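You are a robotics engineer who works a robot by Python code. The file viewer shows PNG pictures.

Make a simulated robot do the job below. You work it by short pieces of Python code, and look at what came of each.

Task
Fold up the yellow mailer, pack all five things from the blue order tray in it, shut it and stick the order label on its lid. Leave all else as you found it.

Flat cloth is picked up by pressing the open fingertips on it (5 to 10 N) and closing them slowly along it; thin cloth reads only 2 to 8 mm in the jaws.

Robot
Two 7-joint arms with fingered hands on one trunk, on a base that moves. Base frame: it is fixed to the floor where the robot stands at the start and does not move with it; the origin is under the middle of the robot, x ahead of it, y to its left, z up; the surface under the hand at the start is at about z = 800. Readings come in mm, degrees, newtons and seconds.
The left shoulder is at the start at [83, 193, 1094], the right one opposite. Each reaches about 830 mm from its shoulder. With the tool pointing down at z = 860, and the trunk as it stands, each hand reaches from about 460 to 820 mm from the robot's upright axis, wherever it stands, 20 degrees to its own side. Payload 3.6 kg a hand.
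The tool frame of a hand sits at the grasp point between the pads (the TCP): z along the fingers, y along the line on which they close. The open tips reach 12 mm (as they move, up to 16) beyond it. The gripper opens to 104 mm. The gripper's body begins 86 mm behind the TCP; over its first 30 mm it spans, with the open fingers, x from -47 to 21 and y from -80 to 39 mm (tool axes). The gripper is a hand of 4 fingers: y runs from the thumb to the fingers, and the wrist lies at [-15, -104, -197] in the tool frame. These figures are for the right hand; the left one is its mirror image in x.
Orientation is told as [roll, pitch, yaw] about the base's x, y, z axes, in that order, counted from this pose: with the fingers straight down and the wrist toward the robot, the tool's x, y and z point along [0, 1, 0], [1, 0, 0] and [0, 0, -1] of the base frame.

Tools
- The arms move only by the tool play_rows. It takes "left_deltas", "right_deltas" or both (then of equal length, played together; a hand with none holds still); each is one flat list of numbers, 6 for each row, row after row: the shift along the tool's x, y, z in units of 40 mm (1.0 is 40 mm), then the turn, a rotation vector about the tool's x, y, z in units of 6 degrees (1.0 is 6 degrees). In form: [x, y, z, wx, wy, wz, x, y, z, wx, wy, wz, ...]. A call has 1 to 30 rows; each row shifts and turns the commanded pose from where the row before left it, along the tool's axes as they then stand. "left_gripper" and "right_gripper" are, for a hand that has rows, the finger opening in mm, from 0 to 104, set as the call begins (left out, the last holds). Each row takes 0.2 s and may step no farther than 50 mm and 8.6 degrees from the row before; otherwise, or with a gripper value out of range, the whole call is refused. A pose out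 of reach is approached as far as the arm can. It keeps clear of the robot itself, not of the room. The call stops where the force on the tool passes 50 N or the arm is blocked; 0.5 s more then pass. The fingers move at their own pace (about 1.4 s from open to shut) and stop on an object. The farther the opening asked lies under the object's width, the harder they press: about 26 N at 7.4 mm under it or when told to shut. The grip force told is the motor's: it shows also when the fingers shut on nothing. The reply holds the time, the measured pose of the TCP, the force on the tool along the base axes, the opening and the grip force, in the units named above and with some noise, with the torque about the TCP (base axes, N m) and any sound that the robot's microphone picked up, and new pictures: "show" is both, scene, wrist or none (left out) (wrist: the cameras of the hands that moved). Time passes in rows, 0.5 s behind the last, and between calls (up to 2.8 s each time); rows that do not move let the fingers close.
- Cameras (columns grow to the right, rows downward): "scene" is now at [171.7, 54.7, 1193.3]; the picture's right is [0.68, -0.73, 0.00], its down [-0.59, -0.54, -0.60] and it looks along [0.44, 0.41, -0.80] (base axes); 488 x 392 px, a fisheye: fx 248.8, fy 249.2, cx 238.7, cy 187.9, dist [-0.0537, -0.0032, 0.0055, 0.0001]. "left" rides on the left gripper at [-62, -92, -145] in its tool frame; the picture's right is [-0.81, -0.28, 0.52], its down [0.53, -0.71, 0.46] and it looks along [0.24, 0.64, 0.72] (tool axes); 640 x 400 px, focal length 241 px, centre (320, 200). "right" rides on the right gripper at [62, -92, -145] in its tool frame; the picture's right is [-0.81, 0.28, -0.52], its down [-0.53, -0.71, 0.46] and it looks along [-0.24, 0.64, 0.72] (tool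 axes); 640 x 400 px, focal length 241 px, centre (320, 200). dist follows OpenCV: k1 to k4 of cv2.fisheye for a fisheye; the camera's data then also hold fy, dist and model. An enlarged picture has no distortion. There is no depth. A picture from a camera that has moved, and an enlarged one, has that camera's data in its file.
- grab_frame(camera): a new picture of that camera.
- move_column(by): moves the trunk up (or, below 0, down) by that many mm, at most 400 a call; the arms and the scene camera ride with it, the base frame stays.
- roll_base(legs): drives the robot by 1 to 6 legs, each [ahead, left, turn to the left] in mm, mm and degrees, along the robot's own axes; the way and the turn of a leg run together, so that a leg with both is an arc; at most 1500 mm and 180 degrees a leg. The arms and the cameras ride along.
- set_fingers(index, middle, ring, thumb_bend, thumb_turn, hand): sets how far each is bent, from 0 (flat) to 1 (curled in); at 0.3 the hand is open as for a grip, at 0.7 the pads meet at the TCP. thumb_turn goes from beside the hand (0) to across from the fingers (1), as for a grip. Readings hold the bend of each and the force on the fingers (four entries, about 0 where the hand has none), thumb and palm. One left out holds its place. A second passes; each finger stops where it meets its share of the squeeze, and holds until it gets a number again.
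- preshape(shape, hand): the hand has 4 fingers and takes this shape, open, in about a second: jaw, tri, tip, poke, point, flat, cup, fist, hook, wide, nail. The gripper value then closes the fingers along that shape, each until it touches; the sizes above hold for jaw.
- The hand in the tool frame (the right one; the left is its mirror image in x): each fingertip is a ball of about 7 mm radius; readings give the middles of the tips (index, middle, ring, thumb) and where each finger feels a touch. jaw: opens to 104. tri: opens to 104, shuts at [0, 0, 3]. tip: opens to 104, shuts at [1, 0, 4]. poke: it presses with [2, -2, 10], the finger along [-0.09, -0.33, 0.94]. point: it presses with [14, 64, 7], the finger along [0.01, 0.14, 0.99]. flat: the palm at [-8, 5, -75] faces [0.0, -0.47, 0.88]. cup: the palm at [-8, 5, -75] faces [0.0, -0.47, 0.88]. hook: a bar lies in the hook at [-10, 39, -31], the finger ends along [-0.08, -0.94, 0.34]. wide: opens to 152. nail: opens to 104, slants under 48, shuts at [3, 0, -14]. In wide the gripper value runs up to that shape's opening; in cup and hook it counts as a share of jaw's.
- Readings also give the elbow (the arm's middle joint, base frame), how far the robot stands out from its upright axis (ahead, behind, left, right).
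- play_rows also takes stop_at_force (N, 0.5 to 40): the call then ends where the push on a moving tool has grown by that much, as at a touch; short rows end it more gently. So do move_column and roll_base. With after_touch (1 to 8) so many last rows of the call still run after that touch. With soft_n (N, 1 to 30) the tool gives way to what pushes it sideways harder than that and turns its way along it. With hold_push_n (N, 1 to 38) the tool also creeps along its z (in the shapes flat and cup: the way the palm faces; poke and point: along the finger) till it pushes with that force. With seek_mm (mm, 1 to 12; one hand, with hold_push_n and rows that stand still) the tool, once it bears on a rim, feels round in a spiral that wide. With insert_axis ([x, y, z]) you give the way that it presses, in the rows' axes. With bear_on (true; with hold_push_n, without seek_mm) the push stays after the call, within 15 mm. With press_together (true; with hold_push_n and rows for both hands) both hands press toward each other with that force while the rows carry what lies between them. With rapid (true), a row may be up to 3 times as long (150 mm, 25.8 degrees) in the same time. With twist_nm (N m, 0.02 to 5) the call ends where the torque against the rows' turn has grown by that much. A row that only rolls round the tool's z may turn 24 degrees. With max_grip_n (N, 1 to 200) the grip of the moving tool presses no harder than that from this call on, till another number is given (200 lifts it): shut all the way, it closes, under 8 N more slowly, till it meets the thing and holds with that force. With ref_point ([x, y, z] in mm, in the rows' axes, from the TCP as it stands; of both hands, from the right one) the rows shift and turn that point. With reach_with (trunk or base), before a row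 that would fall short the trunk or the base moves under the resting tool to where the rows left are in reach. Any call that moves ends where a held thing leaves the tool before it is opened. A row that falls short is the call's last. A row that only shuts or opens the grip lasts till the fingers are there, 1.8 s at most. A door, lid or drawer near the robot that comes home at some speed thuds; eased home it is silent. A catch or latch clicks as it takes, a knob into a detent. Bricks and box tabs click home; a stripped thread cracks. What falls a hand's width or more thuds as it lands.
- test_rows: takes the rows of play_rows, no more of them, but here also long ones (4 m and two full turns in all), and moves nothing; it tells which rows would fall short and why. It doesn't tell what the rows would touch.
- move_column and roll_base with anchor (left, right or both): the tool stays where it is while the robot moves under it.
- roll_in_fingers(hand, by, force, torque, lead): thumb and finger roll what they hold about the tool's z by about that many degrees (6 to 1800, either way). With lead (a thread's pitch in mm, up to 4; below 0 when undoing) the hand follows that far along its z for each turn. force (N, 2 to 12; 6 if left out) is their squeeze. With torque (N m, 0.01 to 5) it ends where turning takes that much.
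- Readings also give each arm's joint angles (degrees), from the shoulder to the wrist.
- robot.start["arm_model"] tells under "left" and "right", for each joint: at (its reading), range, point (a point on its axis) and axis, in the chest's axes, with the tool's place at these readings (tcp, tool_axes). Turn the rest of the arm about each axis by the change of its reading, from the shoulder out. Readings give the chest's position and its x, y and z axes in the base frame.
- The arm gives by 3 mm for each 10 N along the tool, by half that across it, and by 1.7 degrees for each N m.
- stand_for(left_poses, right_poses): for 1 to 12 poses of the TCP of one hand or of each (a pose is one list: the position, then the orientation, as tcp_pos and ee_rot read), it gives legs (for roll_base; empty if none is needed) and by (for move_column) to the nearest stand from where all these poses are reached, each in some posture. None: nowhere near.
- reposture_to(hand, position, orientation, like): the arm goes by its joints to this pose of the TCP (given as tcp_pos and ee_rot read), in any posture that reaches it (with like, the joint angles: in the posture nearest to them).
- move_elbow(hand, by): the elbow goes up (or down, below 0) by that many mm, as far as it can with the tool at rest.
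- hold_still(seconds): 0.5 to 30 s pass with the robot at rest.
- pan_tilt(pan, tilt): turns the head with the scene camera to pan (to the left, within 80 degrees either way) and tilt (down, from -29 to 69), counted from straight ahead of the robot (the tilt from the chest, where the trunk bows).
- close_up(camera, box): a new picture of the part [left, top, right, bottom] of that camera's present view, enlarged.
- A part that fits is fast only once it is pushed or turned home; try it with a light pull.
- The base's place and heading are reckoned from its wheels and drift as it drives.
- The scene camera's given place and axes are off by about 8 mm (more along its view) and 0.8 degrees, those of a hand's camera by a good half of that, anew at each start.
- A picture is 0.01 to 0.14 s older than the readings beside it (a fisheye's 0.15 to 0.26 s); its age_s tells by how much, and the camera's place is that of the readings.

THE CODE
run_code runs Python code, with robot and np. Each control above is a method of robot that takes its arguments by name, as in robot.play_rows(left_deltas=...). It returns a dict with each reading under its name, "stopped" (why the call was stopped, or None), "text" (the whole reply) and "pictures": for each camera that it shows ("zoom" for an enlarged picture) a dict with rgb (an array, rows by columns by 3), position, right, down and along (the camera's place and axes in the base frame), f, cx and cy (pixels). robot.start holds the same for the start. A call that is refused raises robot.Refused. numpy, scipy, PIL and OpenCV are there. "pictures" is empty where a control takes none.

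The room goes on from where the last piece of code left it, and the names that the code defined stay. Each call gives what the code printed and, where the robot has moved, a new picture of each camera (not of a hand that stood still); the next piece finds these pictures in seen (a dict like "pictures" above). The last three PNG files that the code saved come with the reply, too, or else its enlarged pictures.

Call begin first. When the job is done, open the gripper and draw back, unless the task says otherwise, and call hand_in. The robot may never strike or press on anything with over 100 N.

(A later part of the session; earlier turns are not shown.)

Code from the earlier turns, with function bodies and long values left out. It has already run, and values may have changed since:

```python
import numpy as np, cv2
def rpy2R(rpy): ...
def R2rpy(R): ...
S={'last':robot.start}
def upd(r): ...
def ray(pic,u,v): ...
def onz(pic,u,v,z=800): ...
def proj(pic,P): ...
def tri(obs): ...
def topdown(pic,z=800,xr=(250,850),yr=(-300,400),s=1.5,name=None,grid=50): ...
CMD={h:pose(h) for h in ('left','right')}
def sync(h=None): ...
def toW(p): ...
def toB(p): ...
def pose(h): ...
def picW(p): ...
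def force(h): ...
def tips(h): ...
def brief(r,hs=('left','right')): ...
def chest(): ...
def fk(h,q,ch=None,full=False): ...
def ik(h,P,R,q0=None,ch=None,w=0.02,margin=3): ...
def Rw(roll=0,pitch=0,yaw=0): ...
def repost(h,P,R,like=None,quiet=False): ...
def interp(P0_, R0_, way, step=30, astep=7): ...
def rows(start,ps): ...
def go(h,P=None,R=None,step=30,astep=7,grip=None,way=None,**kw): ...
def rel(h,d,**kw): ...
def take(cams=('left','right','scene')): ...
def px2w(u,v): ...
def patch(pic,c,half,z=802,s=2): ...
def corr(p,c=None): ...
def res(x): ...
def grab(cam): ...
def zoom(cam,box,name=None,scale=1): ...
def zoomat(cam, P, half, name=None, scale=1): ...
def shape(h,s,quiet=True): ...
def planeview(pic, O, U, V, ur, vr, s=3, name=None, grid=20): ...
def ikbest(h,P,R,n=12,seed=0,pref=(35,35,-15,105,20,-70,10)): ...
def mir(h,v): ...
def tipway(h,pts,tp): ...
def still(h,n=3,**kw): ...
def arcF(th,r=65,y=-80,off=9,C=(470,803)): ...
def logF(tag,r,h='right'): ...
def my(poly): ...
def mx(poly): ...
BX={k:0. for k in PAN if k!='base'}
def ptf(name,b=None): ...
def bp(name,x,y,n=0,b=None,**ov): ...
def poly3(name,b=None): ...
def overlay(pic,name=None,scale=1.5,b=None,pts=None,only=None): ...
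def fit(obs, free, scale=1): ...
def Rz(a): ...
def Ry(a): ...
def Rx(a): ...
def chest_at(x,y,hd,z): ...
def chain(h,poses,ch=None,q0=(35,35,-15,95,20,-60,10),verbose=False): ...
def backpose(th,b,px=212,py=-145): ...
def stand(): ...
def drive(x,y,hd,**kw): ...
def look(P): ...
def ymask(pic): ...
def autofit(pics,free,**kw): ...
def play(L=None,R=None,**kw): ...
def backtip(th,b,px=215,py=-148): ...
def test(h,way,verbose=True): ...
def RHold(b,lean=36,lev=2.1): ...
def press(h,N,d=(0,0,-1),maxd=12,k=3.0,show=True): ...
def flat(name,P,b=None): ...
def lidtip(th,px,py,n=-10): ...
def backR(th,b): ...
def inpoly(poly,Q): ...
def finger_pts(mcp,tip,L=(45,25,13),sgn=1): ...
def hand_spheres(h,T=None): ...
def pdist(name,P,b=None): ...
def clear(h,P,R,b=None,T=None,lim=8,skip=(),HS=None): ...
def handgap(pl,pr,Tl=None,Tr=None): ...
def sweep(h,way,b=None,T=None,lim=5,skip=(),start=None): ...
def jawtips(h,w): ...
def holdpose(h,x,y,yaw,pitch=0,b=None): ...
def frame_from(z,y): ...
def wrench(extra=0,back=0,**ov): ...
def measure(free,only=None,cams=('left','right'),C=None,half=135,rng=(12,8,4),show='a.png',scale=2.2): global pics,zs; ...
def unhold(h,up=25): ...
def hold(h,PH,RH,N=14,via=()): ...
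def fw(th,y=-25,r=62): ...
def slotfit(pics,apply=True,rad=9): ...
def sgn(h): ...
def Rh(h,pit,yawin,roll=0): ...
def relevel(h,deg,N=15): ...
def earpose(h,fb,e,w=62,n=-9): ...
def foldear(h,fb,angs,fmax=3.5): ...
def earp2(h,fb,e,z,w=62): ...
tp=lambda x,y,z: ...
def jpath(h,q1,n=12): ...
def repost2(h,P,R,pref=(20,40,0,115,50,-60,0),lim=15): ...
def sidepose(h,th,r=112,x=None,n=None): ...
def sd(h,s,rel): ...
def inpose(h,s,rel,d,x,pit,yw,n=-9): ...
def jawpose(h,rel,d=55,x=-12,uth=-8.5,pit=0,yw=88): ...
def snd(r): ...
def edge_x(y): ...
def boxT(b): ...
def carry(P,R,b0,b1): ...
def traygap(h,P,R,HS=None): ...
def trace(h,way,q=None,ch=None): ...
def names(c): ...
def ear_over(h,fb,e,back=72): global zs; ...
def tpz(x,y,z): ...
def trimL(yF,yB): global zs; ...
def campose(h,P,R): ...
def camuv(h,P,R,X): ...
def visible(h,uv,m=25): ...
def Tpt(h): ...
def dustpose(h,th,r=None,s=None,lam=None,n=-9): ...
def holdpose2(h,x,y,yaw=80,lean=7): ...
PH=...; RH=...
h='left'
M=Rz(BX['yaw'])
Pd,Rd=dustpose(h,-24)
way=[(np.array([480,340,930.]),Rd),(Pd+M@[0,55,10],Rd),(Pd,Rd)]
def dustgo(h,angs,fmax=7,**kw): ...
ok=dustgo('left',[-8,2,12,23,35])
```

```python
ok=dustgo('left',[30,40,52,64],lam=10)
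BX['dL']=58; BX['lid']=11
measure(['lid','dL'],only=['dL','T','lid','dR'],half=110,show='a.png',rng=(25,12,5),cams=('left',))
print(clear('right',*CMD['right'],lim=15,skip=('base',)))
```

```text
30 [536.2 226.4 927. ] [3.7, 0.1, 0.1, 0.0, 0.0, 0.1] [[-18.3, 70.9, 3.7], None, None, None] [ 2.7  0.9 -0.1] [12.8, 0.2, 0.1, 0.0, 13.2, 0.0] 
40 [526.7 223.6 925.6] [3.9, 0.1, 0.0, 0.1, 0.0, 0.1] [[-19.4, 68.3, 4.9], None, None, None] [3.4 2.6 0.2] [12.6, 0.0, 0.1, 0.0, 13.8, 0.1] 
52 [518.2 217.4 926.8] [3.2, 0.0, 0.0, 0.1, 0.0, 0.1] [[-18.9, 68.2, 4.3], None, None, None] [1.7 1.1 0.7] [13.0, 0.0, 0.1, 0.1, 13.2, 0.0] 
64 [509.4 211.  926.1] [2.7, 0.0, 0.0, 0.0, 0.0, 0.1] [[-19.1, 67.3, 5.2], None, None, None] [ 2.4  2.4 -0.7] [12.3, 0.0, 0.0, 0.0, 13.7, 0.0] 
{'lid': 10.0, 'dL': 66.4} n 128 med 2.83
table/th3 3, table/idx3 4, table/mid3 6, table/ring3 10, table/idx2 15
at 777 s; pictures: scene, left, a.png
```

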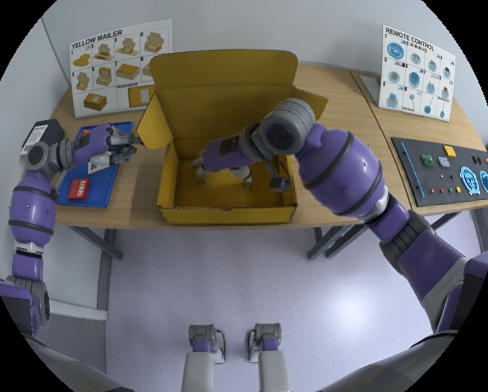

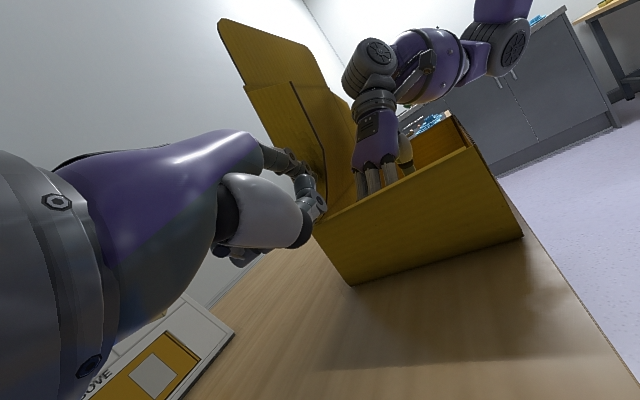

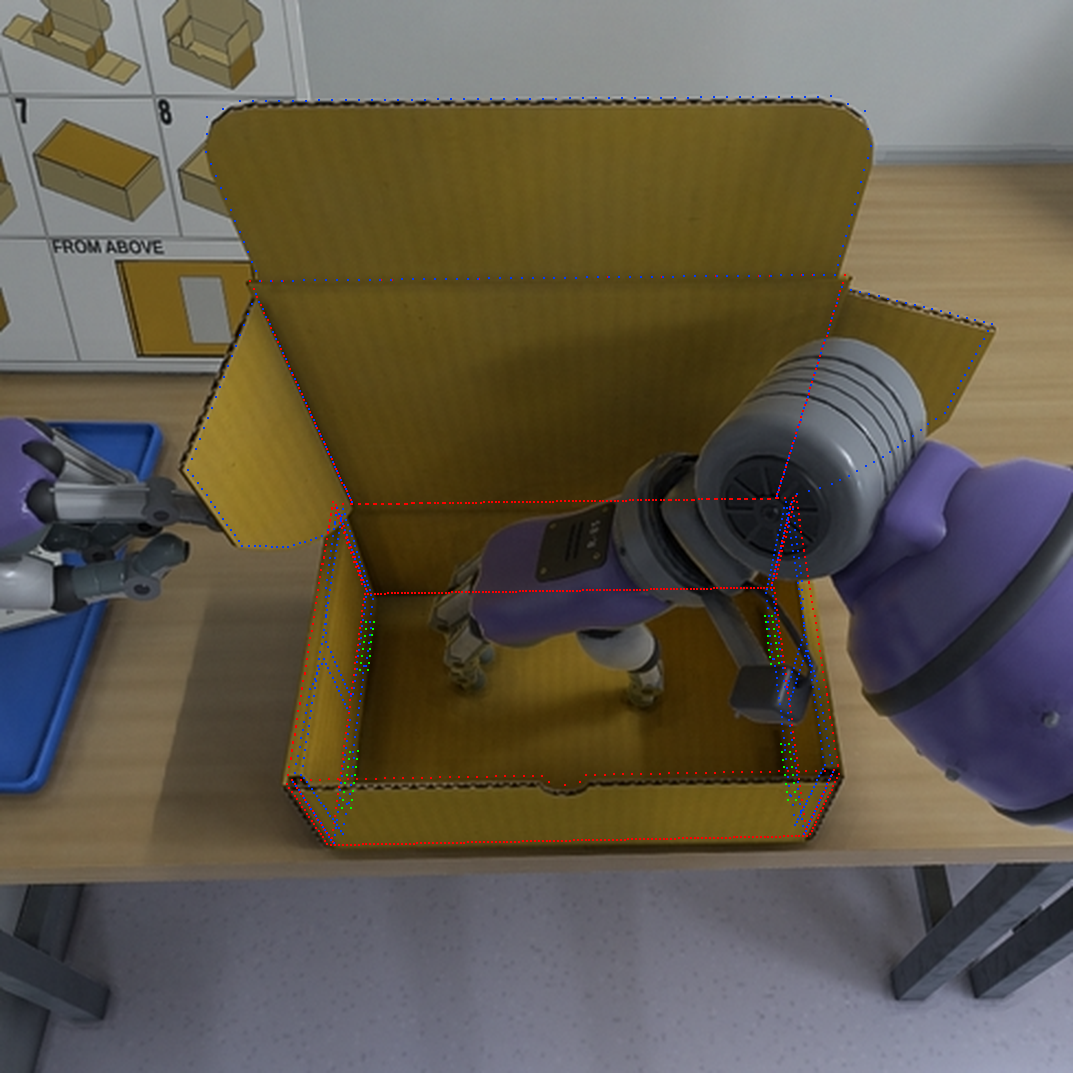

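```python
h='left'
for t,lam in ((78,9),(92,7),(105,5),(114,3),(122,2)):
    if not dustgo(h,[t],lam=lam): break
BX['dL']=122; BX['lid']=2
measure(['lid','dL'],only=['dL','T','lid','dR'],half=110,show='b.png',rng=(25,12,5),cams=('left',))
go(h,way=[dustpose(h,t,lam=3) for t in (105,88,65)],step=7,quiet=True)
BX['dL']=85
measure(['lid','dL'],only=['dL','T','lid','dR'],half=110,show='a.png',rng=(25,12,5),cams=('left',))
```

```text
78 [504.2 197.8 928.9] [2.0, 0.0, 0.0, 0.0, 0.0, 0.0] [[-19.6, 67.6, 4.7], None, None, None] [1.5 1.7 0.4] [13.0, 0.0, 0.0, 0.0, 12.6, 0.1] 
92 [501.4 186.  935.5] [1.8, 0.0, 0.0, 0.1, 0.0, 0.1] [[-19.3, 67.1, 5.8], None, None, None] [1.1 2.  0.3] [13.3, 0.1, 0.0, 0.0, 12.6, 0.1] 
105 [504.  174.1 941.3] [1.6, 0.0, 0.0, 0.0, 0.0, 0.0] [[-18.5, 68.0, 6.0], None, None, None] [-0.4  0.9  0.2] [12.6, 0.1, 0.0, 0.0, 13.2, 0.0] 
114 [507.7 165.9 941.9] [1.9, 0.1, 0.1, 0.1, 0.1, 0.0] [[-10.0, 68.6, 5.6], None, None, None] [-0.8  1.7 -0.5] [12.1, 0.0, 0.0, 0.0, 13.9, 0.0] 
122 [512.8 158.2 943.9] [2.1, 0.0, 0.1, 0.1, 0.1, 0.0] [[-10.5, 70.0, 5.8], None, None, None] [-0.5  1.8 -0.7] [12.6, 0.0, 0.0, 0.0, 13.3, 0.0] 
{'lid': -0.4, 'dL': 122.0} n 122 med 1.07
{'lid': 0.5, 'dL': 82.7} n 136 med 1.35
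at 785 s; pictures: scene, left, b.png, a.png
```

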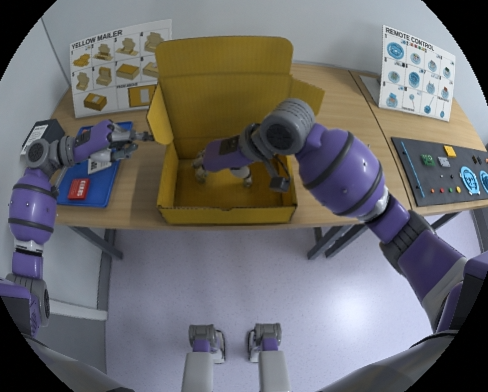

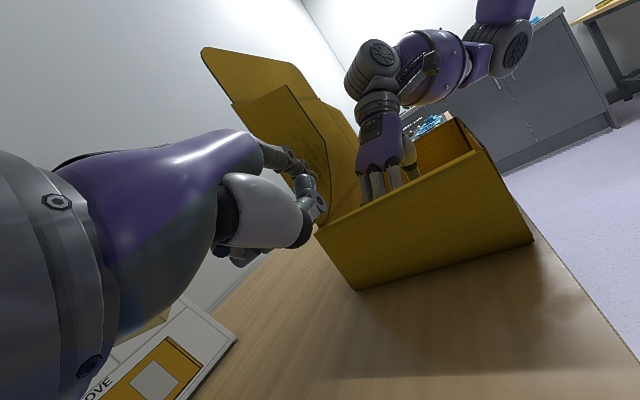

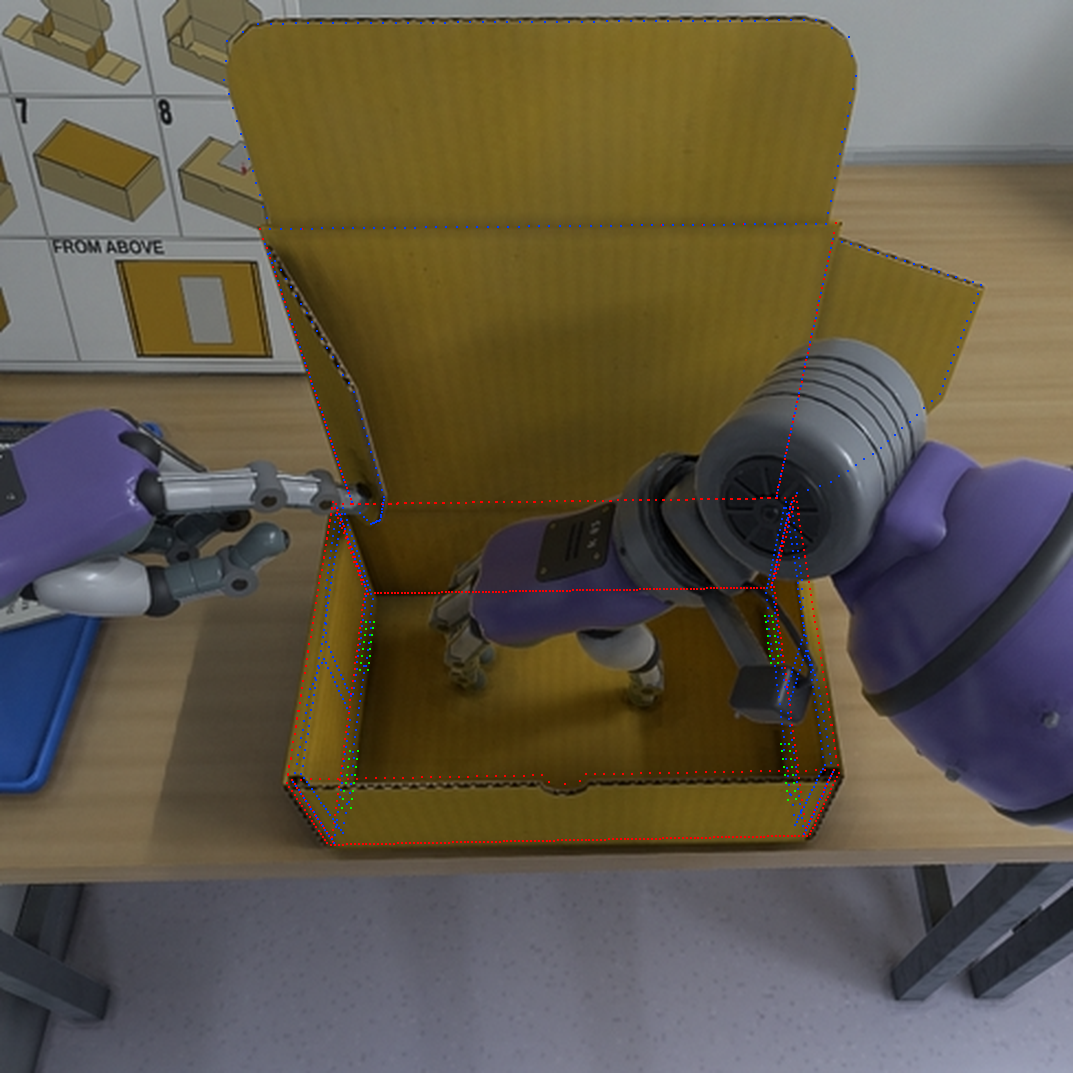

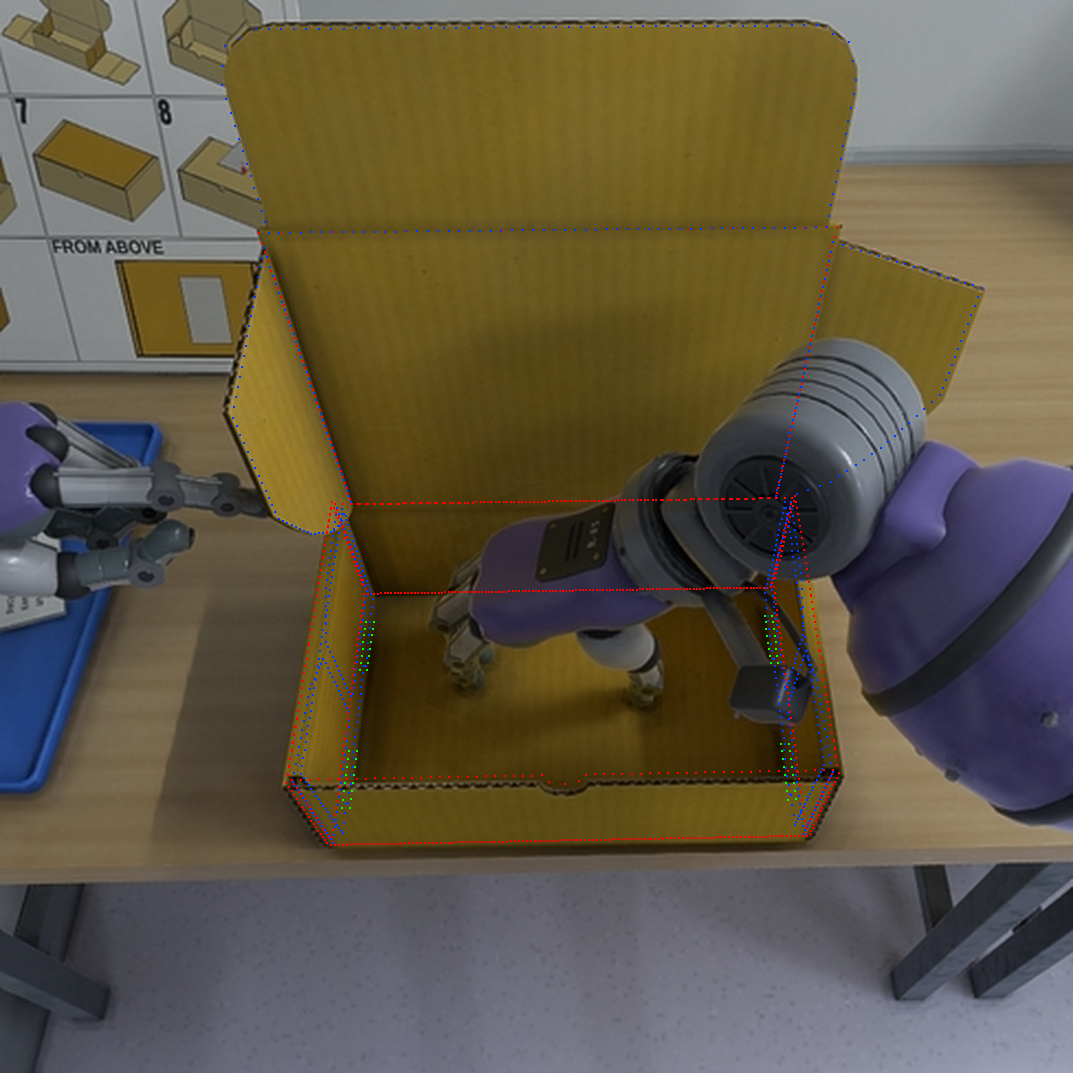

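```python
go(h,way=[dustpose(h,t,lam=1) for t in (88,105,118)],step=7,quiet=True); dustgo(h,[124.5],lam=1)
go(h,way=[dustpose(h,t,lam=1) for t in (105,88,65)],step=7,quiet=True)
P,R=CMD[h]; go(h,P+M@[-30,50,10],R,step=15,quiet=True)
BX['dL']=85
measure(['lid','dL'],only=['dL','T','lid','dR'],half=110,show='a.png',rng=(12,5),cams=('left',))
PHl,RHl=holdpose2('left',-2,-5,yaw=62,lean=9)
print(clear('left',PHl,RHl,T=jawtips('left',80),lim=22))
for yw,x,ln in ((70,-5,12),(55,5,7),(50,5,7),(80,-10,14)):
    P_,R_=holdpose2('left',x,-5,yaw=yw,lean=ln); print(yw,x,ln,clear('left',P_,R_,T=jawtips('left',80),lim=25,skip=('base',)),np.round([flat('base',P_+R_@t) for t in jawtips('left',80)[[0,3]]]))
```

```text
124.5 [514.3 158.8 942.8] [2.0, 0.1, 0.0, 0.0, 0.0, 0.0] [[-9.9, 69.1, 5.4], None, None, None] [-0.5  2.9  0. ] [12.4, 0.1, 0.0, 0.0, 13.3, 0.1] 
{'lid': 0.4, 'dL': 91.2} n 133 med 1.55
base/th3 -1, table/th3 1, base/idx3 3, base/mid3 5, table/idx3 5, table/mid3 7, base/ring3 11
70 -5 12 table/th3 1, table/idx3 4, table/mid3 7, table/ring3 14, table/idx2 16, table/th2 16, table/mid2 19 [[  6. -51.  10.]
 [-21.  40.   7.]]
55 5 7 table/th3 1, table/idx3 5, table/mid3 6, table/ring3 12, table/idx2 16, table/th2 17, B/ring2 17 [[ 27. -47.  11.]
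 [-22.  34.   7.]]
50 5 7 table/th3 1, table/idx3 6, table/mid3 7, table/ring3 12, B/ring2 15, B/ring3 15, table/th2 17 [[ 31. -45.  11.]
 [-25.  31.   7.]]
80 -10 14 table/th3 1, table/idx3 1, table/mid3 5, table/idx2 12, table/ring3 13, table/th2 16, table/mid2 17 [[ -7. -52.   7.]
 [-18.  42.   7.]]
at 792 s; pictures: scene, left, a.png
```

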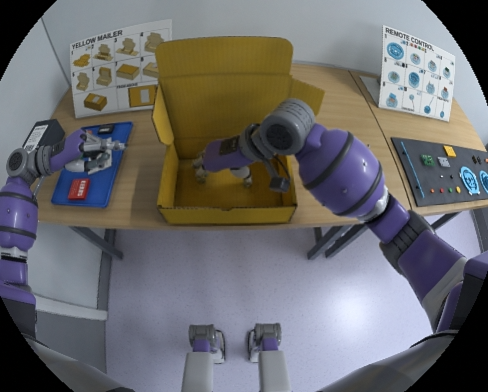

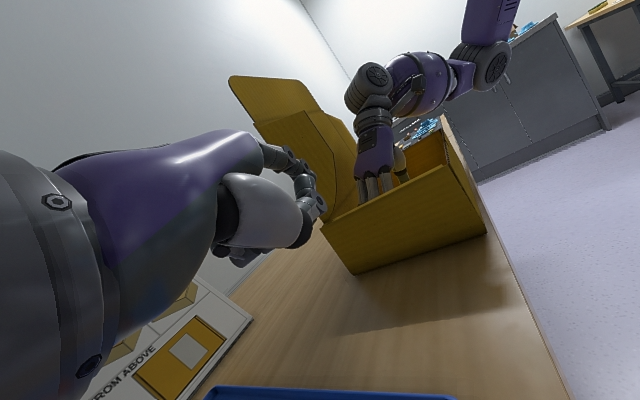

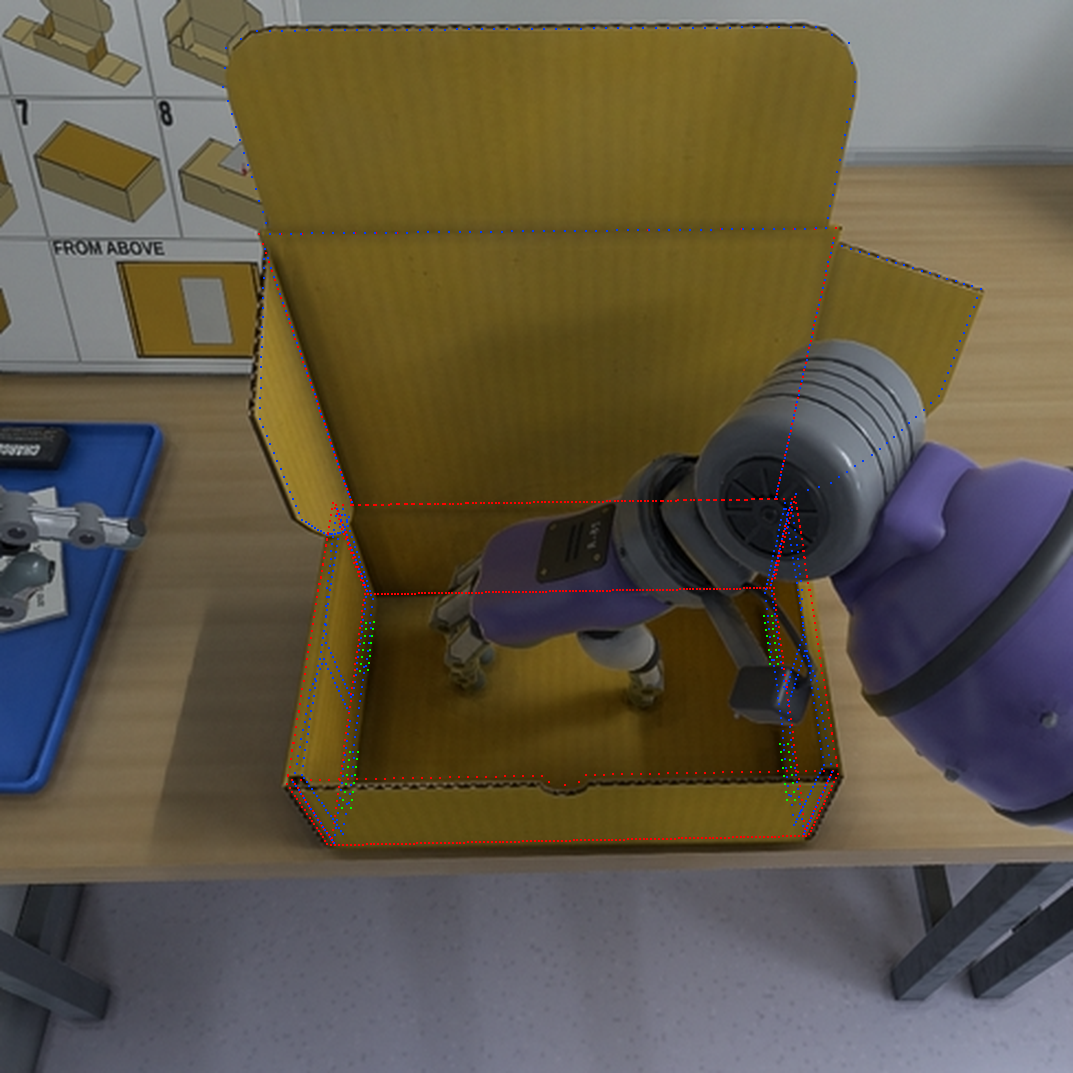

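```python
BX['dL']=90
def holdpose2(h,x,y,yaw=80,lean=7,z=809):
    T=jawtips(h,80)
    def mk(a): return Rz(BX['yaw'])@Ry(-lean)@Rw(0,0,-sgn(h)*yaw)@Rx(a)
    a=min(np.arange(-8,8,0.1),key=lambda a:abs((T@mk(a).T)[:2,2].min()-(T@mk(a).T)[3,2]+1.5)); R=mk(a)
    P=bp('base',x,y); P[2]=z-(T@R.T)[:,2].min(); return P,R
h='right'; unhold(h,20); P,R=CMD[h]
wr=[(P+M@[-10,-20,100],R),(np.array([490,-170,940.]),Rh(h,-20,70))]
if sweep(h,wr,lim=5) and test(h,wr):
    r=go(h,way=wr,step=25,quiet=True); print(r['right_joint angles']); shape('right','point')
    h='left'; shape(h,'jaw'); still(h,3,grip=80,quiet=True)
    PH,RH=holdpose2(h,3,-5,yaw=70,lean=8)
    wl=[(bp('base',-55,190,135),RH),(bp('base',-40,60,125),RH),(PH+[0,0,0]+M@[-15,15,105],RH)]
    print(trace(h,wl+[(PH,RH)]))
    if sweep(h,wl,lim=8) and test(h,wl):
        r=go(h,way=wl,step=25,quiet=True); print(r['left_joint angles'])
        if r['left_joint angles'][1]<85: hold(h,PH,RH,N=26,via=[(PH+M@[-3,5,60],RH)])
```

```text
every row is in reach
[23.2, 57.0, 10.4, 119.0, 105.2, -70.4, -50.2]
[418. 244. 937.] [ 38.  49.  -0. 135.  77. -89. -28.] 0.0 0.0
[448. 117. 927.] [ 53.  28. -25. 135.  55. -97. -14.] 0.0 0.0
[482.  70. 918.] [ 58.  21. -33. 126.  48. -96. -14.] 0.0 0.0
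[498.  57. 813.] [ 49.  21. -39. 114.  40. -79. -23.] 0.0 0.0
[ 49.5  20.8 -38.5 114.4  40.2 -78.8 -23. ]
every row is in reach
[65.1, 28.1, -41.6, 126.1, 53.1, -88.0, -6.9]
hold left [-4.7  2.3 25.8] [11.8, 0.0, 0.0, 0.0, 13.8, 0.0] [array([ 29.6, -47.9,  10. ]), array([-13. ,  38.6,   7.2])]
at 809 s; pictures: scene, right, left
```

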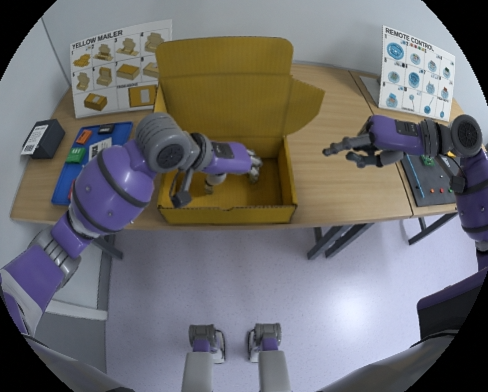

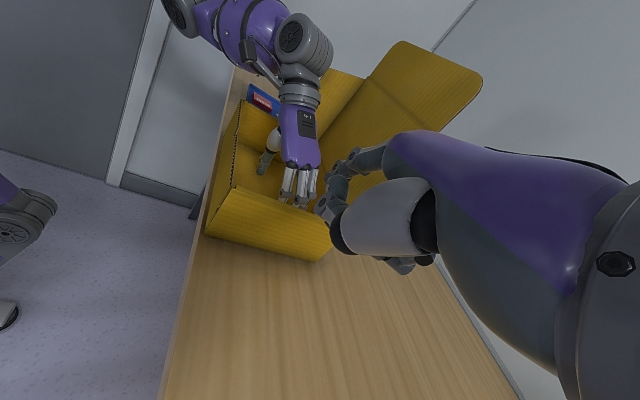

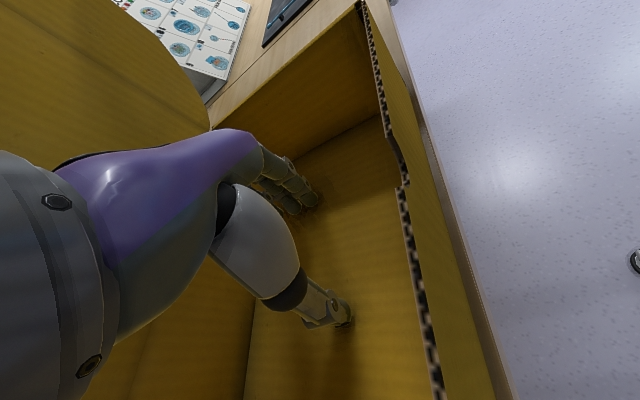

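```python
b=dict(BX); b['lid']=11; print(clear('left',*CMD['left'],b,lim=20,skip=('base',)))
measure(['cx','cy','yaw','dR'],half=110,show=None,rng=(8,5,3))
h='right'; M=Rz(BX['yaw']); Pd,Rd=dustpose(h,-24)
way=[(bp('base',20,-270,110),Rd),(Pd+M@[0,-55,10],Rd),(Pd,Rd)]
ok=sweep(h,way,lim=5) and test(h,way+[dustpose(h,t) for t in (0,45,90,128)]); trace(h,way)
if ok:
    r=go(h,way=way[:2],step=25,quiet=True); r=go(h,way=way[2:],step=12,quiet=True); logF('at',r,h); print(r['right_joint angles'])
    ok=dustgo(h,[-8,2,12,23,33]) and dustgo(h,[30,40,52,64],lam=9)
    BX['dR']=62; BX['lid']=10
    measure(['lid','dR'],only=['dL','T','lid','dR'],half=110,show='a.png',rng=(25,12,5),cams=('right',))
```

```text
dL/wrist -13, table/idx3 1, table/th3 2, table/mid3 4, table/ring3 11, table/idx2 12, dL/flange 15
{'cx': 493.5, 'cy': 61.5, 'yaw': 5.8, 'dR': -6.6} n 289 med 1.19
every row is in reach
[ 540. -205.  912.] [ 36.  40.  10.  81. 122. -91. -82.] 0.0 0.0
[ 630. -176.  888.] [ 60.  33.  -1.  53. 113. -95. -91.] 0.0 0.0
[ 624. -121.  878.] [ 55.  29.  -2.  62. 111. -88. -88.] 0.0 0.0
  (resync right by 3.0 mm 0.5 deg)
at [611.4 -77.8 926.2] [0.0, 0.0, 0.0, 0.1, 0.0, 0.0] None [-0.5  0.3  0.1] [11.7, 0.0, 0.1, 0.0, 13.8, 0.0] 
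[55.5, 31.3, -6.8, 63.1, 115.5, -85.2, -88.6]
  (resync right by 3.0 mm 0.3 deg)
-8 [606.3 -83.8 923.1] [0.0, 0.0, 0.1, 0.0, 0.0, 0.0] None [-0.7  0.1 -0.2] [10.3, 0.0, 0.0, 0.0, 14.6, 0.0] 
2 [597.3 -86.  927. ] [0.4, 0.1, 0.0, 0.0, 0.1, 0.0] [[20.8, 60.1, -20.8], None, None, None] [ 0.7  0.5 -0.4] [10.3, 0.0, 0.1, 0.1, 14.4, 0.1] 
12 [589.2 -88.8 927.4] [0.8, 0.1, 0.0, 0.1, 0.0, 0.0] [[19.8, 61.4, 0.2], None, None, None] [ 0.5 -1.  -0.1] [10.7, 0.0, 0.0, 0.1, 14.4, 0.1] 
23 [580.7 -89.8 929.3] [1.9, 0.0, 0.0, 0.0, 0.0, 0.0] [[19.2, 62.6, -0.1], None, None, None] [ 2.5  0.5 -0.5] [10.8, 0.1, 0.0, 0.1, 14.0, 0.0] 
33 [573.3 -89.5 930.1] [2.7, 0.0, 0.1, 0.0, 0.0, 0.1] [[18.0, 64.0, 2.3], None, None, None] [ 2.6 -1.  -0.8] [11.0, 0.0, 0.0, 0.0, 14.4, 0.1] 
30 [569.  -90.3 929.5] [2.9, 0.0, 0.0, 0.0, 0.1, 0.0] [[19.4, 68.6, 3.4], None, None, None] [ 3.5 -0.4  0. ] [10.3, 0.0, 0.0, 0.0, 14.8, 0.0] 
40 [561.7 -89.3 926.9] [3.2, 0.1, 0.0, 0.0, 0.0, 0.0] [[19.2, 69.4, 3.8], None, None, None] [ 3.5 -1.   1.4] [9.8, 0.0, 0.1, 0.0, 15.4, 0.0] 
52 [550.6 -83.8 927.4] [2.9, 0.0, 0.1, 0.0, 0.1, 0.1] [[18.2, 67.6, 6.2], None, None, None] [ 3.1 -1.4 -0.8] [10.4, 0.0, 0.0, 0.0, 14.7, 0.0] 
64 [542.1 -78.  929.1] [2.4, 0.1, 0.0, 0.0, 0.0, 0.0] [[18.4, 68.5, 4.5], None, None, None] [ 1.4 -1.  -0.4] [10.0, 0.0, 0.0, 0.2, 15.2, 0.0] 
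{'lid': 9.4, 'dR': 65.6} n 120 med 1.73
at 822 s; pictures: scene, right, a.png
```

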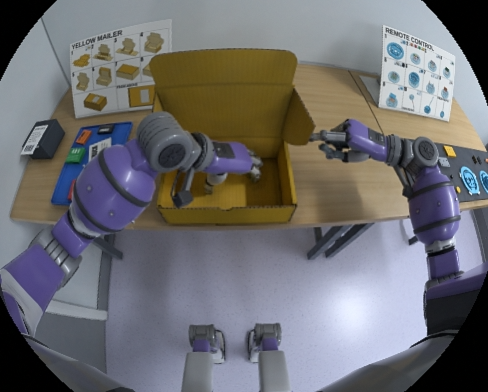

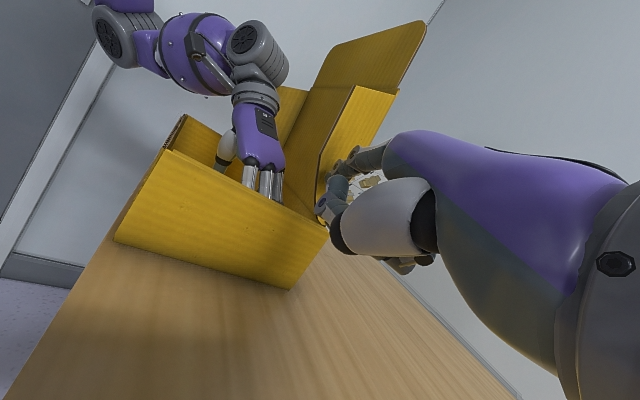

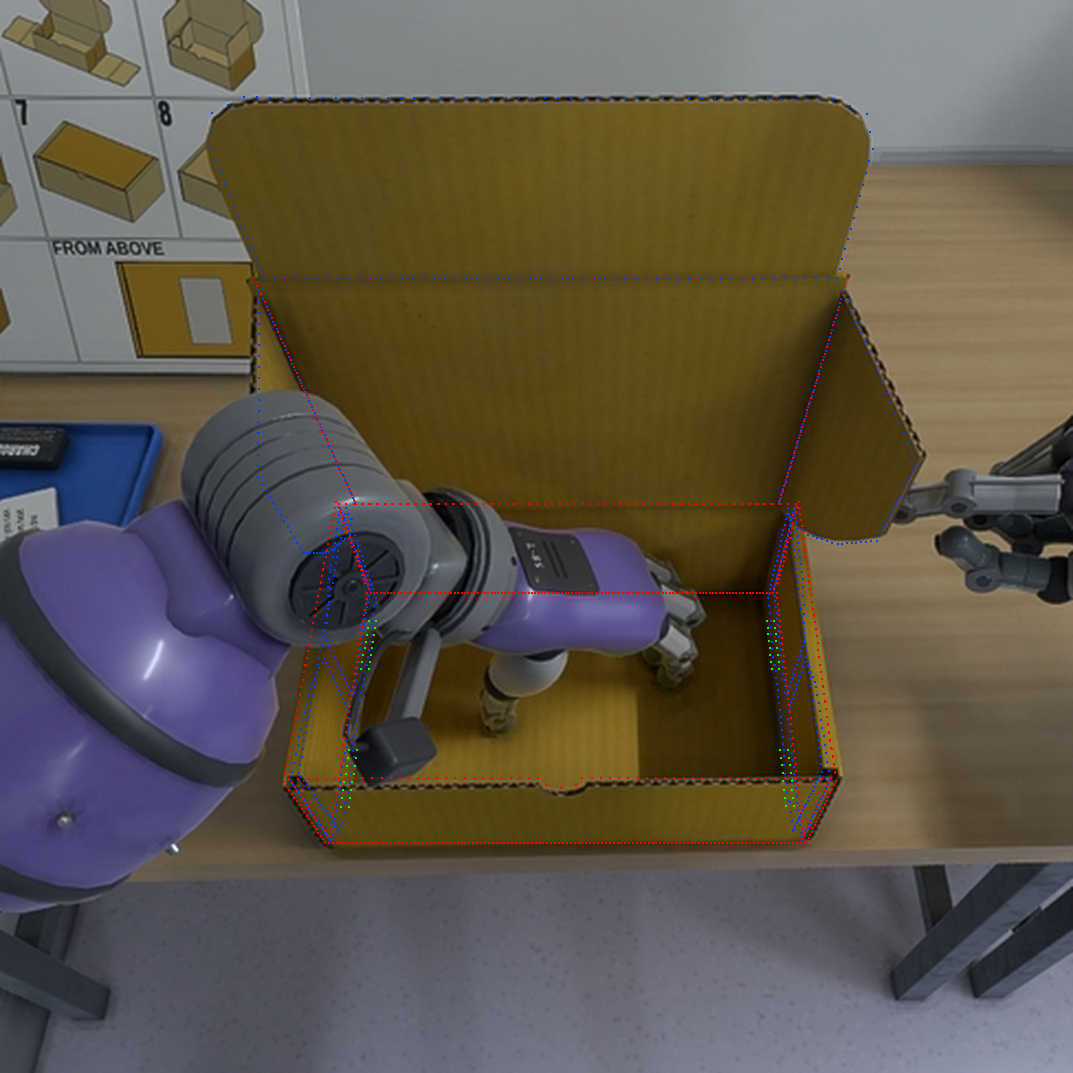

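```python
h='right'
for t,lam in ((78,8),(92,6),(105,3),(116,1),(125,0)):
    if not dustgo(h,[t],lam=lam): break
go(h,way=[dustpose(h,t,lam=1) for t in (105,88,65)],step=7,quiet=True)
P,R=CMD[h]; go(h,P+M@[-20,-50,10],R,step=15,quiet=True)
BX['dR']=85; BX['lid']=1
measure(['lid','dR'],only=['dL','T','lid','dR'],half=110,show='a.png',rng=(20,12,5),cams=('right',))
```

```text
78 [534.2 -68.7 933.1] [2.0, 0.0, 0.0, 0.0, 0.0, 0.0] [[19.0, 67.9, 4.5], None, None, None] [ 1.5 -1.5  0. ] [10.9, 0.0, 0.0, 0.1, 14.2, 0.1] 
92 [528.7 -55.8 939.5] [1.8, 0.1, 0.1, 0.0, 0.0, 0.0] [[19.4, 68.3, 5.2], None, None, None] [ 1.5 -1.1 -1.4] [10.3, 0.0, 0.1, 0.0, 15.0, 0.1] 
105 [530.1 -46.4 943.1] [1.4, 0.0, 0.1, 0.0, 0.0, 0.0] [[17.6, 65.2, 6.1], None, None, None] [ 0.1 -1.2 -0.1] [9.8, 0.0, 0.0, 0.0, 15.1, 0.1] 
116 [533.6 -32.7 945.7] [1.8, 0.0, 0.0, 0.0, 0.1, 0.0] [[12.1, 70.7, 5.2], None, None, None] [-0.7 -1.4 -0.5] [11.1, 0.1, 0.0, 0.0, 13.5, 0.1] 
125 [534.3 -26.1 947.8] [2.2, 0.0, 0.0, 0.0, 0.0, 0.1] [[10.6, 69.5, 5.2], None, None, None] [-1.1 -1.7  0.4] [10.5, 0.1, 0.0, 0.1, 14.1, 0.0] 
  (resync right by 2.7 mm 0.5 deg)
{'lid': 0.3, 'dR': 81.9} n 123 med 1.06
at 831 s; pictures: scene, right, a.png
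```

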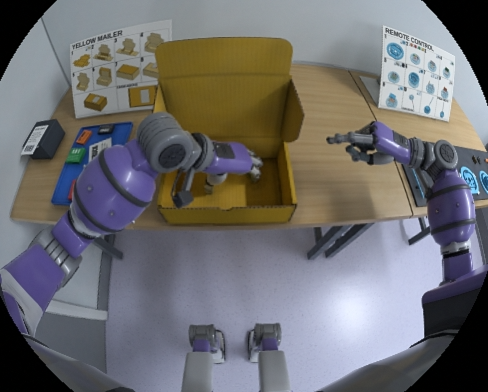

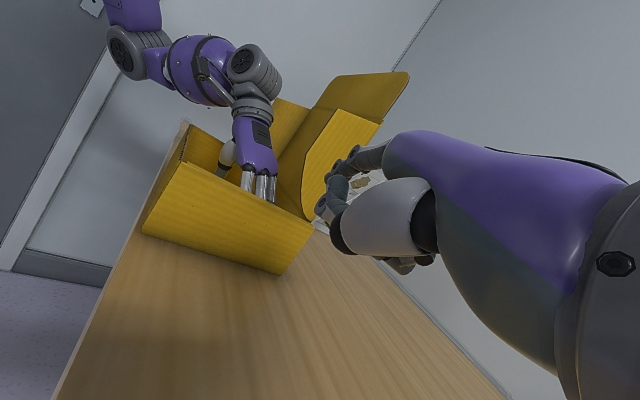

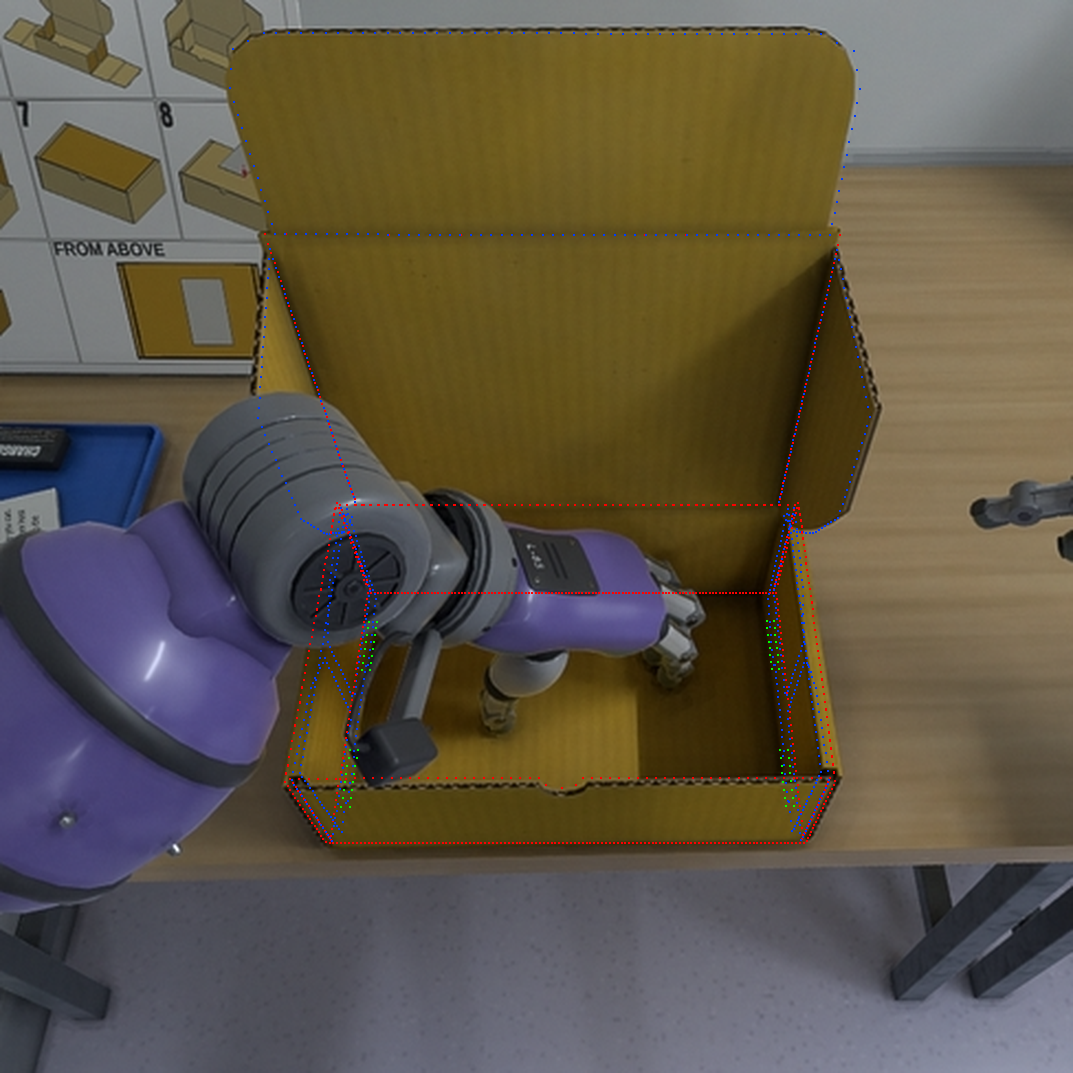

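```python
h='right'
go(h,way=[dustpose(h,t,lam=1) for t in (65,88,105,117)],step=8,quiet=True); dustgo(h,[124],lam=0)
go(h,way=[dustpose(h,t,lam=1) for t in (105,88,65)],step=7,quiet=True)
P,R=CMD[h]; go(h,P+M@[-20,-50,10],R,step=15,quiet=True)
h='left'; unhold(h,20); P,R=CMD[h]
wl=[(P+M@[-20,15,85],R),(bp('base',-50,70,128),R),(bp('base',-55,200,135),R),(np.array([420,330,940.]),Rw(0,0,-35))]
if sweep(h,wl,lim=6) and test(h,wl): r=go(h,way=wl,step=25,quiet=True); print(r['left_joint angles'])
BX['dR']=86; BX['yaw']=6.5
measure(['cx','cy','yaw','lid','dR','dL','T'],half=110,show='a.png',rng=(10,5,3))
```

```text
124 [536.  -29.1 944.1] [2.0, 0.0, 0.0, 0.0, 0.0, 0.0] [[10.3, 68.4, 5.5], None, None, None] [ 0.3 -1.9 -0.1] [11.0, 0.0, 0.0, 0.0, 13.4, 0.0] 
  (resync left by 11.9 mm 0.5 deg)
every row is in reach
[15.3, 68.3, 16.7, 129.7, 82.0, -69.4, -10.1]
{'cx': 494.2, 'cy': 62.8, 'yaw': 6.2, 'lid': -0.5, 'dR': 84.4, 'dL': 91.5, 'T': -0.4} n 358 med 1.0
at 844 s; pictures: scene, right, left, a.png
```

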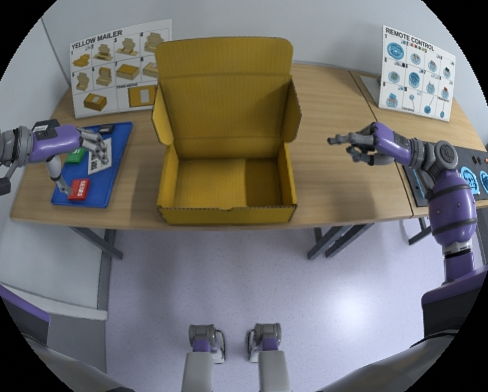

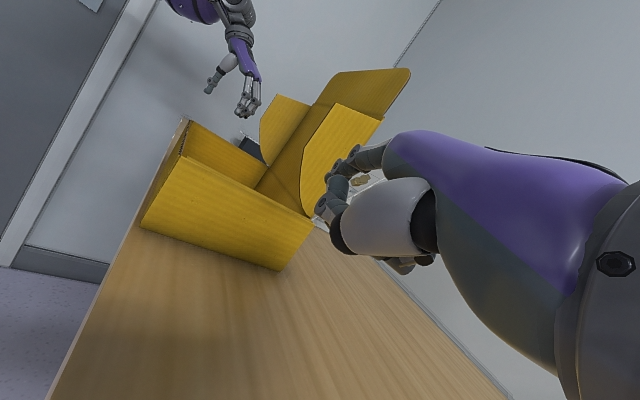

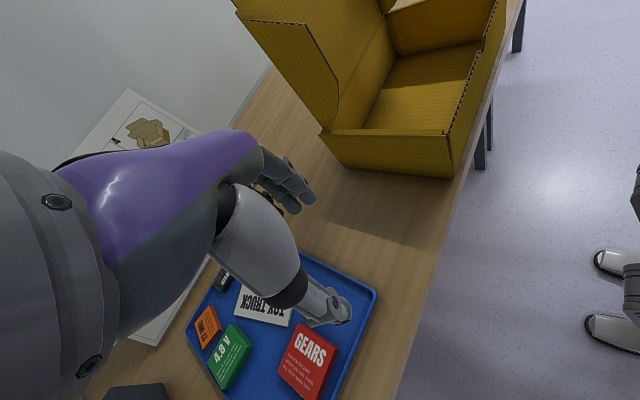

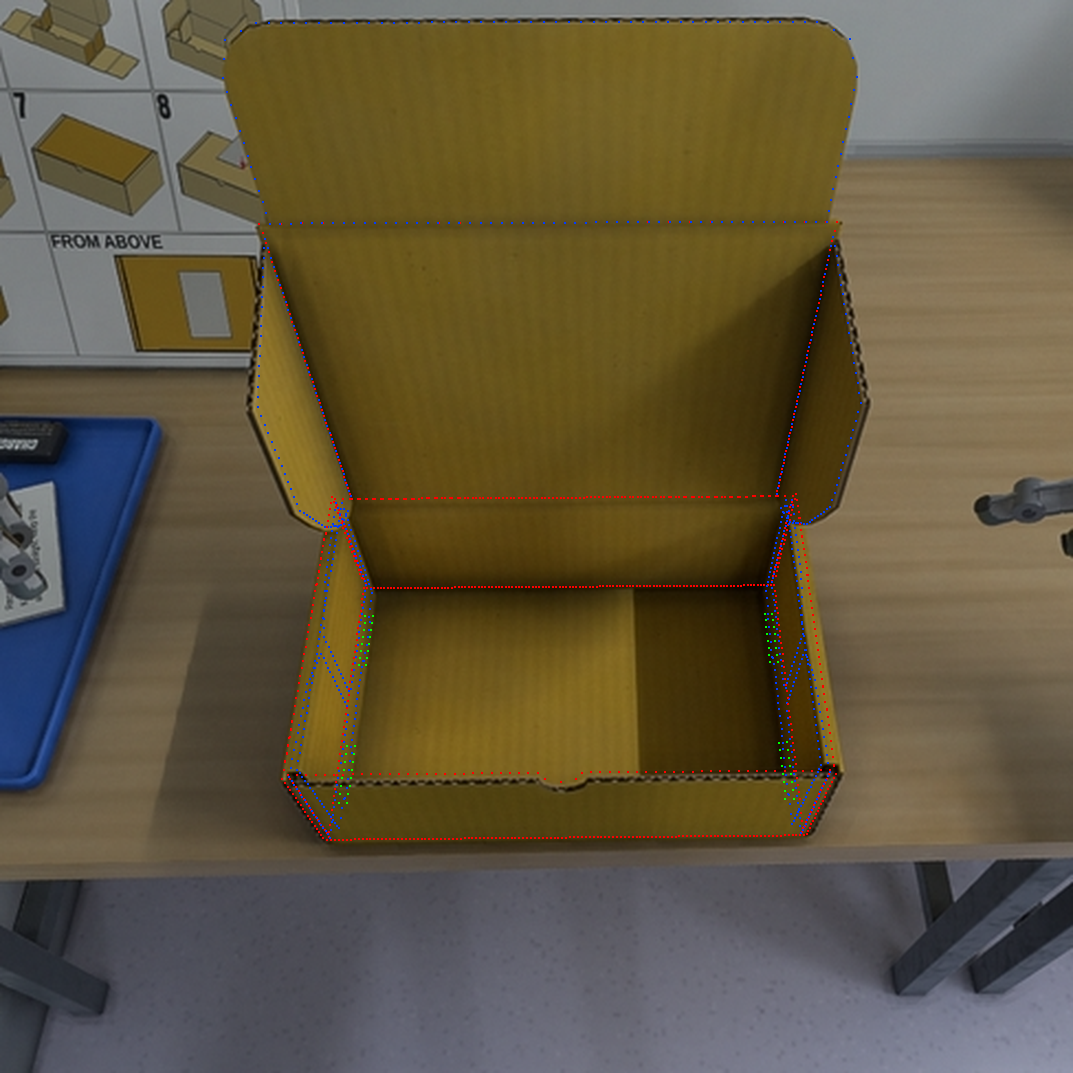

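```python
h='right'; wr=[(np.array([470,-260,945.]),Rh(h,-15,55)),(np.array([470,-390,945.]),Rw(0,-10,30))]
if test(h,wr):
    r=go(h,way=wr,step=30,quiet=True); print(r['right_joint angles'])
    r=drive(50,160,7.0); look([540,300,800])
    for s_ in ('tri','tip','jaw'):
        shape('left',s_)
        for w in (90,74,60,50):
            r=still('left',4,grip=w,quiet=True); print(s_,w,r['left_fingertips'],r['left_bend'],r['left_grip_width'])
```

```text
every row is in reach
[-10.2, 49.0, 57.3, 118.0, 89.2, -72.1, -30.1]
L p=[401.7 491.4 940.3] rpy=[ -0.1  -0.1 -35. ] F=[ 0.8 -0.2  0.4] T=[-0.06, 0.01, 0.01] w=81.5 gf=0.1 ff=[0.0, 0.0, 0.1, 0.0, 0.1, 0.1] q=[ 15  68  17 130  82 -70 -10]
R p=[ 453.4 -229.2  946.5] rpy=[ -0.2 -10.2  30.4] F=[0.1 0.4 0.8] T=[-0.02, -0.0, 0.0] w=95.8 gf=0.1 ff=[0.1, 0.0, 0.0, 0.0, 0.0, 0.0] q=[-10  49  57 118  89 -72 -30]
(array([ 43.2, 164.6]), 7.199999999999999)
tri 90 [[-8.8, 49.3, 5.3], [9.4, 51.8, 3.9], [24.7, -6.7, -56.0], [0.8, -49.7, 4.2]] [0.36, 0.36, 0.95, 0.34, 0.98] 91.2
tri 74 [[-9.7, 43.6, 3.7], [10.1, 44.0, 4.0], [24.9, -6.6, -55.7], [-0.3, -44.7, 3.8]] [0.42, 0.42, 0.95, 0.4, 0.99] 76.8
tri 60 [[-8.3, 36.5, 3.1], [8.9, 37.1, 4.6], [24.9, -6.6, -55.7], [-0.5, -38.3, 2.4]] [0.47, 0.47, 0.95, 0.47, 0.99] 59.8
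tri 50 [[-8.6, 32.8, 4.2], [9.2, 31.5, 4.0], [24.9, -6.6, -55.7], [-0.6, -33.0, 2.9]] [0.5, 0.51, 0.95, 0.5, 1.0] 50.0
tip 90 [[0.4, 51.9, 4.2], [8.7, -4.2, -46.6], [24.9, -6.6, -55.7], [-0.2, -53.0, 2.7]] [0.35, 0.93, 0.95, 0.37, 0.98] 88.8
tip 74 [[-0.6, 44.6, 3.5], [8.7, -4.2, -46.6], [24.8, -7.1, -56.0], [0.3, -44.7, 3.2]] [0.41, 0.93, 0.95, 0.42, 0.99] 70.8
tip 60 [[0.2, 37.5, 2.6], [9.0, -4.7, -47.6], [24.8, -7.1, -56.0], [-0.2, -38.1, 3.0]] [0.47, 0.93, 0.95, 0.46, 1.0] 59.2
tip 50 [[0.1, 32.2, 4.8], [9.3, -3.3, -47.2], [24.6, -6.8, -54.5], [0.1, -32.7, 2.6]] [0.51, 0.93, 0.95, 0.51, 1.0] 50.2
jaw 90 [[-5.9, 52.6, 3.5], [10.9, 52.0, 4.0], [27.0, 52.2, 0.5], [-0.1, -53.2, 3.8]] [0.35, 0.35, 0.35, 0.35, 0.98] 89.9
jaw 74 [[-6.0, 44.5, 4.1], [11.4, 44.5, 3.1], [27.1, 44.8, -0.3], [-0.3, -45.1, 3.0]] [0.41, 0.42, 0.41, 0.4, 0.99] 76.4
jaw 60 [[-6.1, 36.9, 4.1], [11.4, 37.1, 3.9], [26.3, 36.7, -0.3], [-0.6, -38.1, 3.0]] [0.47, 0.47, 0.47, 0.47, 0.99] 59.4
jaw 50 [[-5.6, 31.8, 3.8], [10.3, 31.6, 3.3], [27.9, 33.4, 0.0], [-0.3, -33.4, 2.9]] [0.51, 0.51, 0.51, 0.51, 1.0] 49.6
at 871 s; pictures: scene, right, left
```

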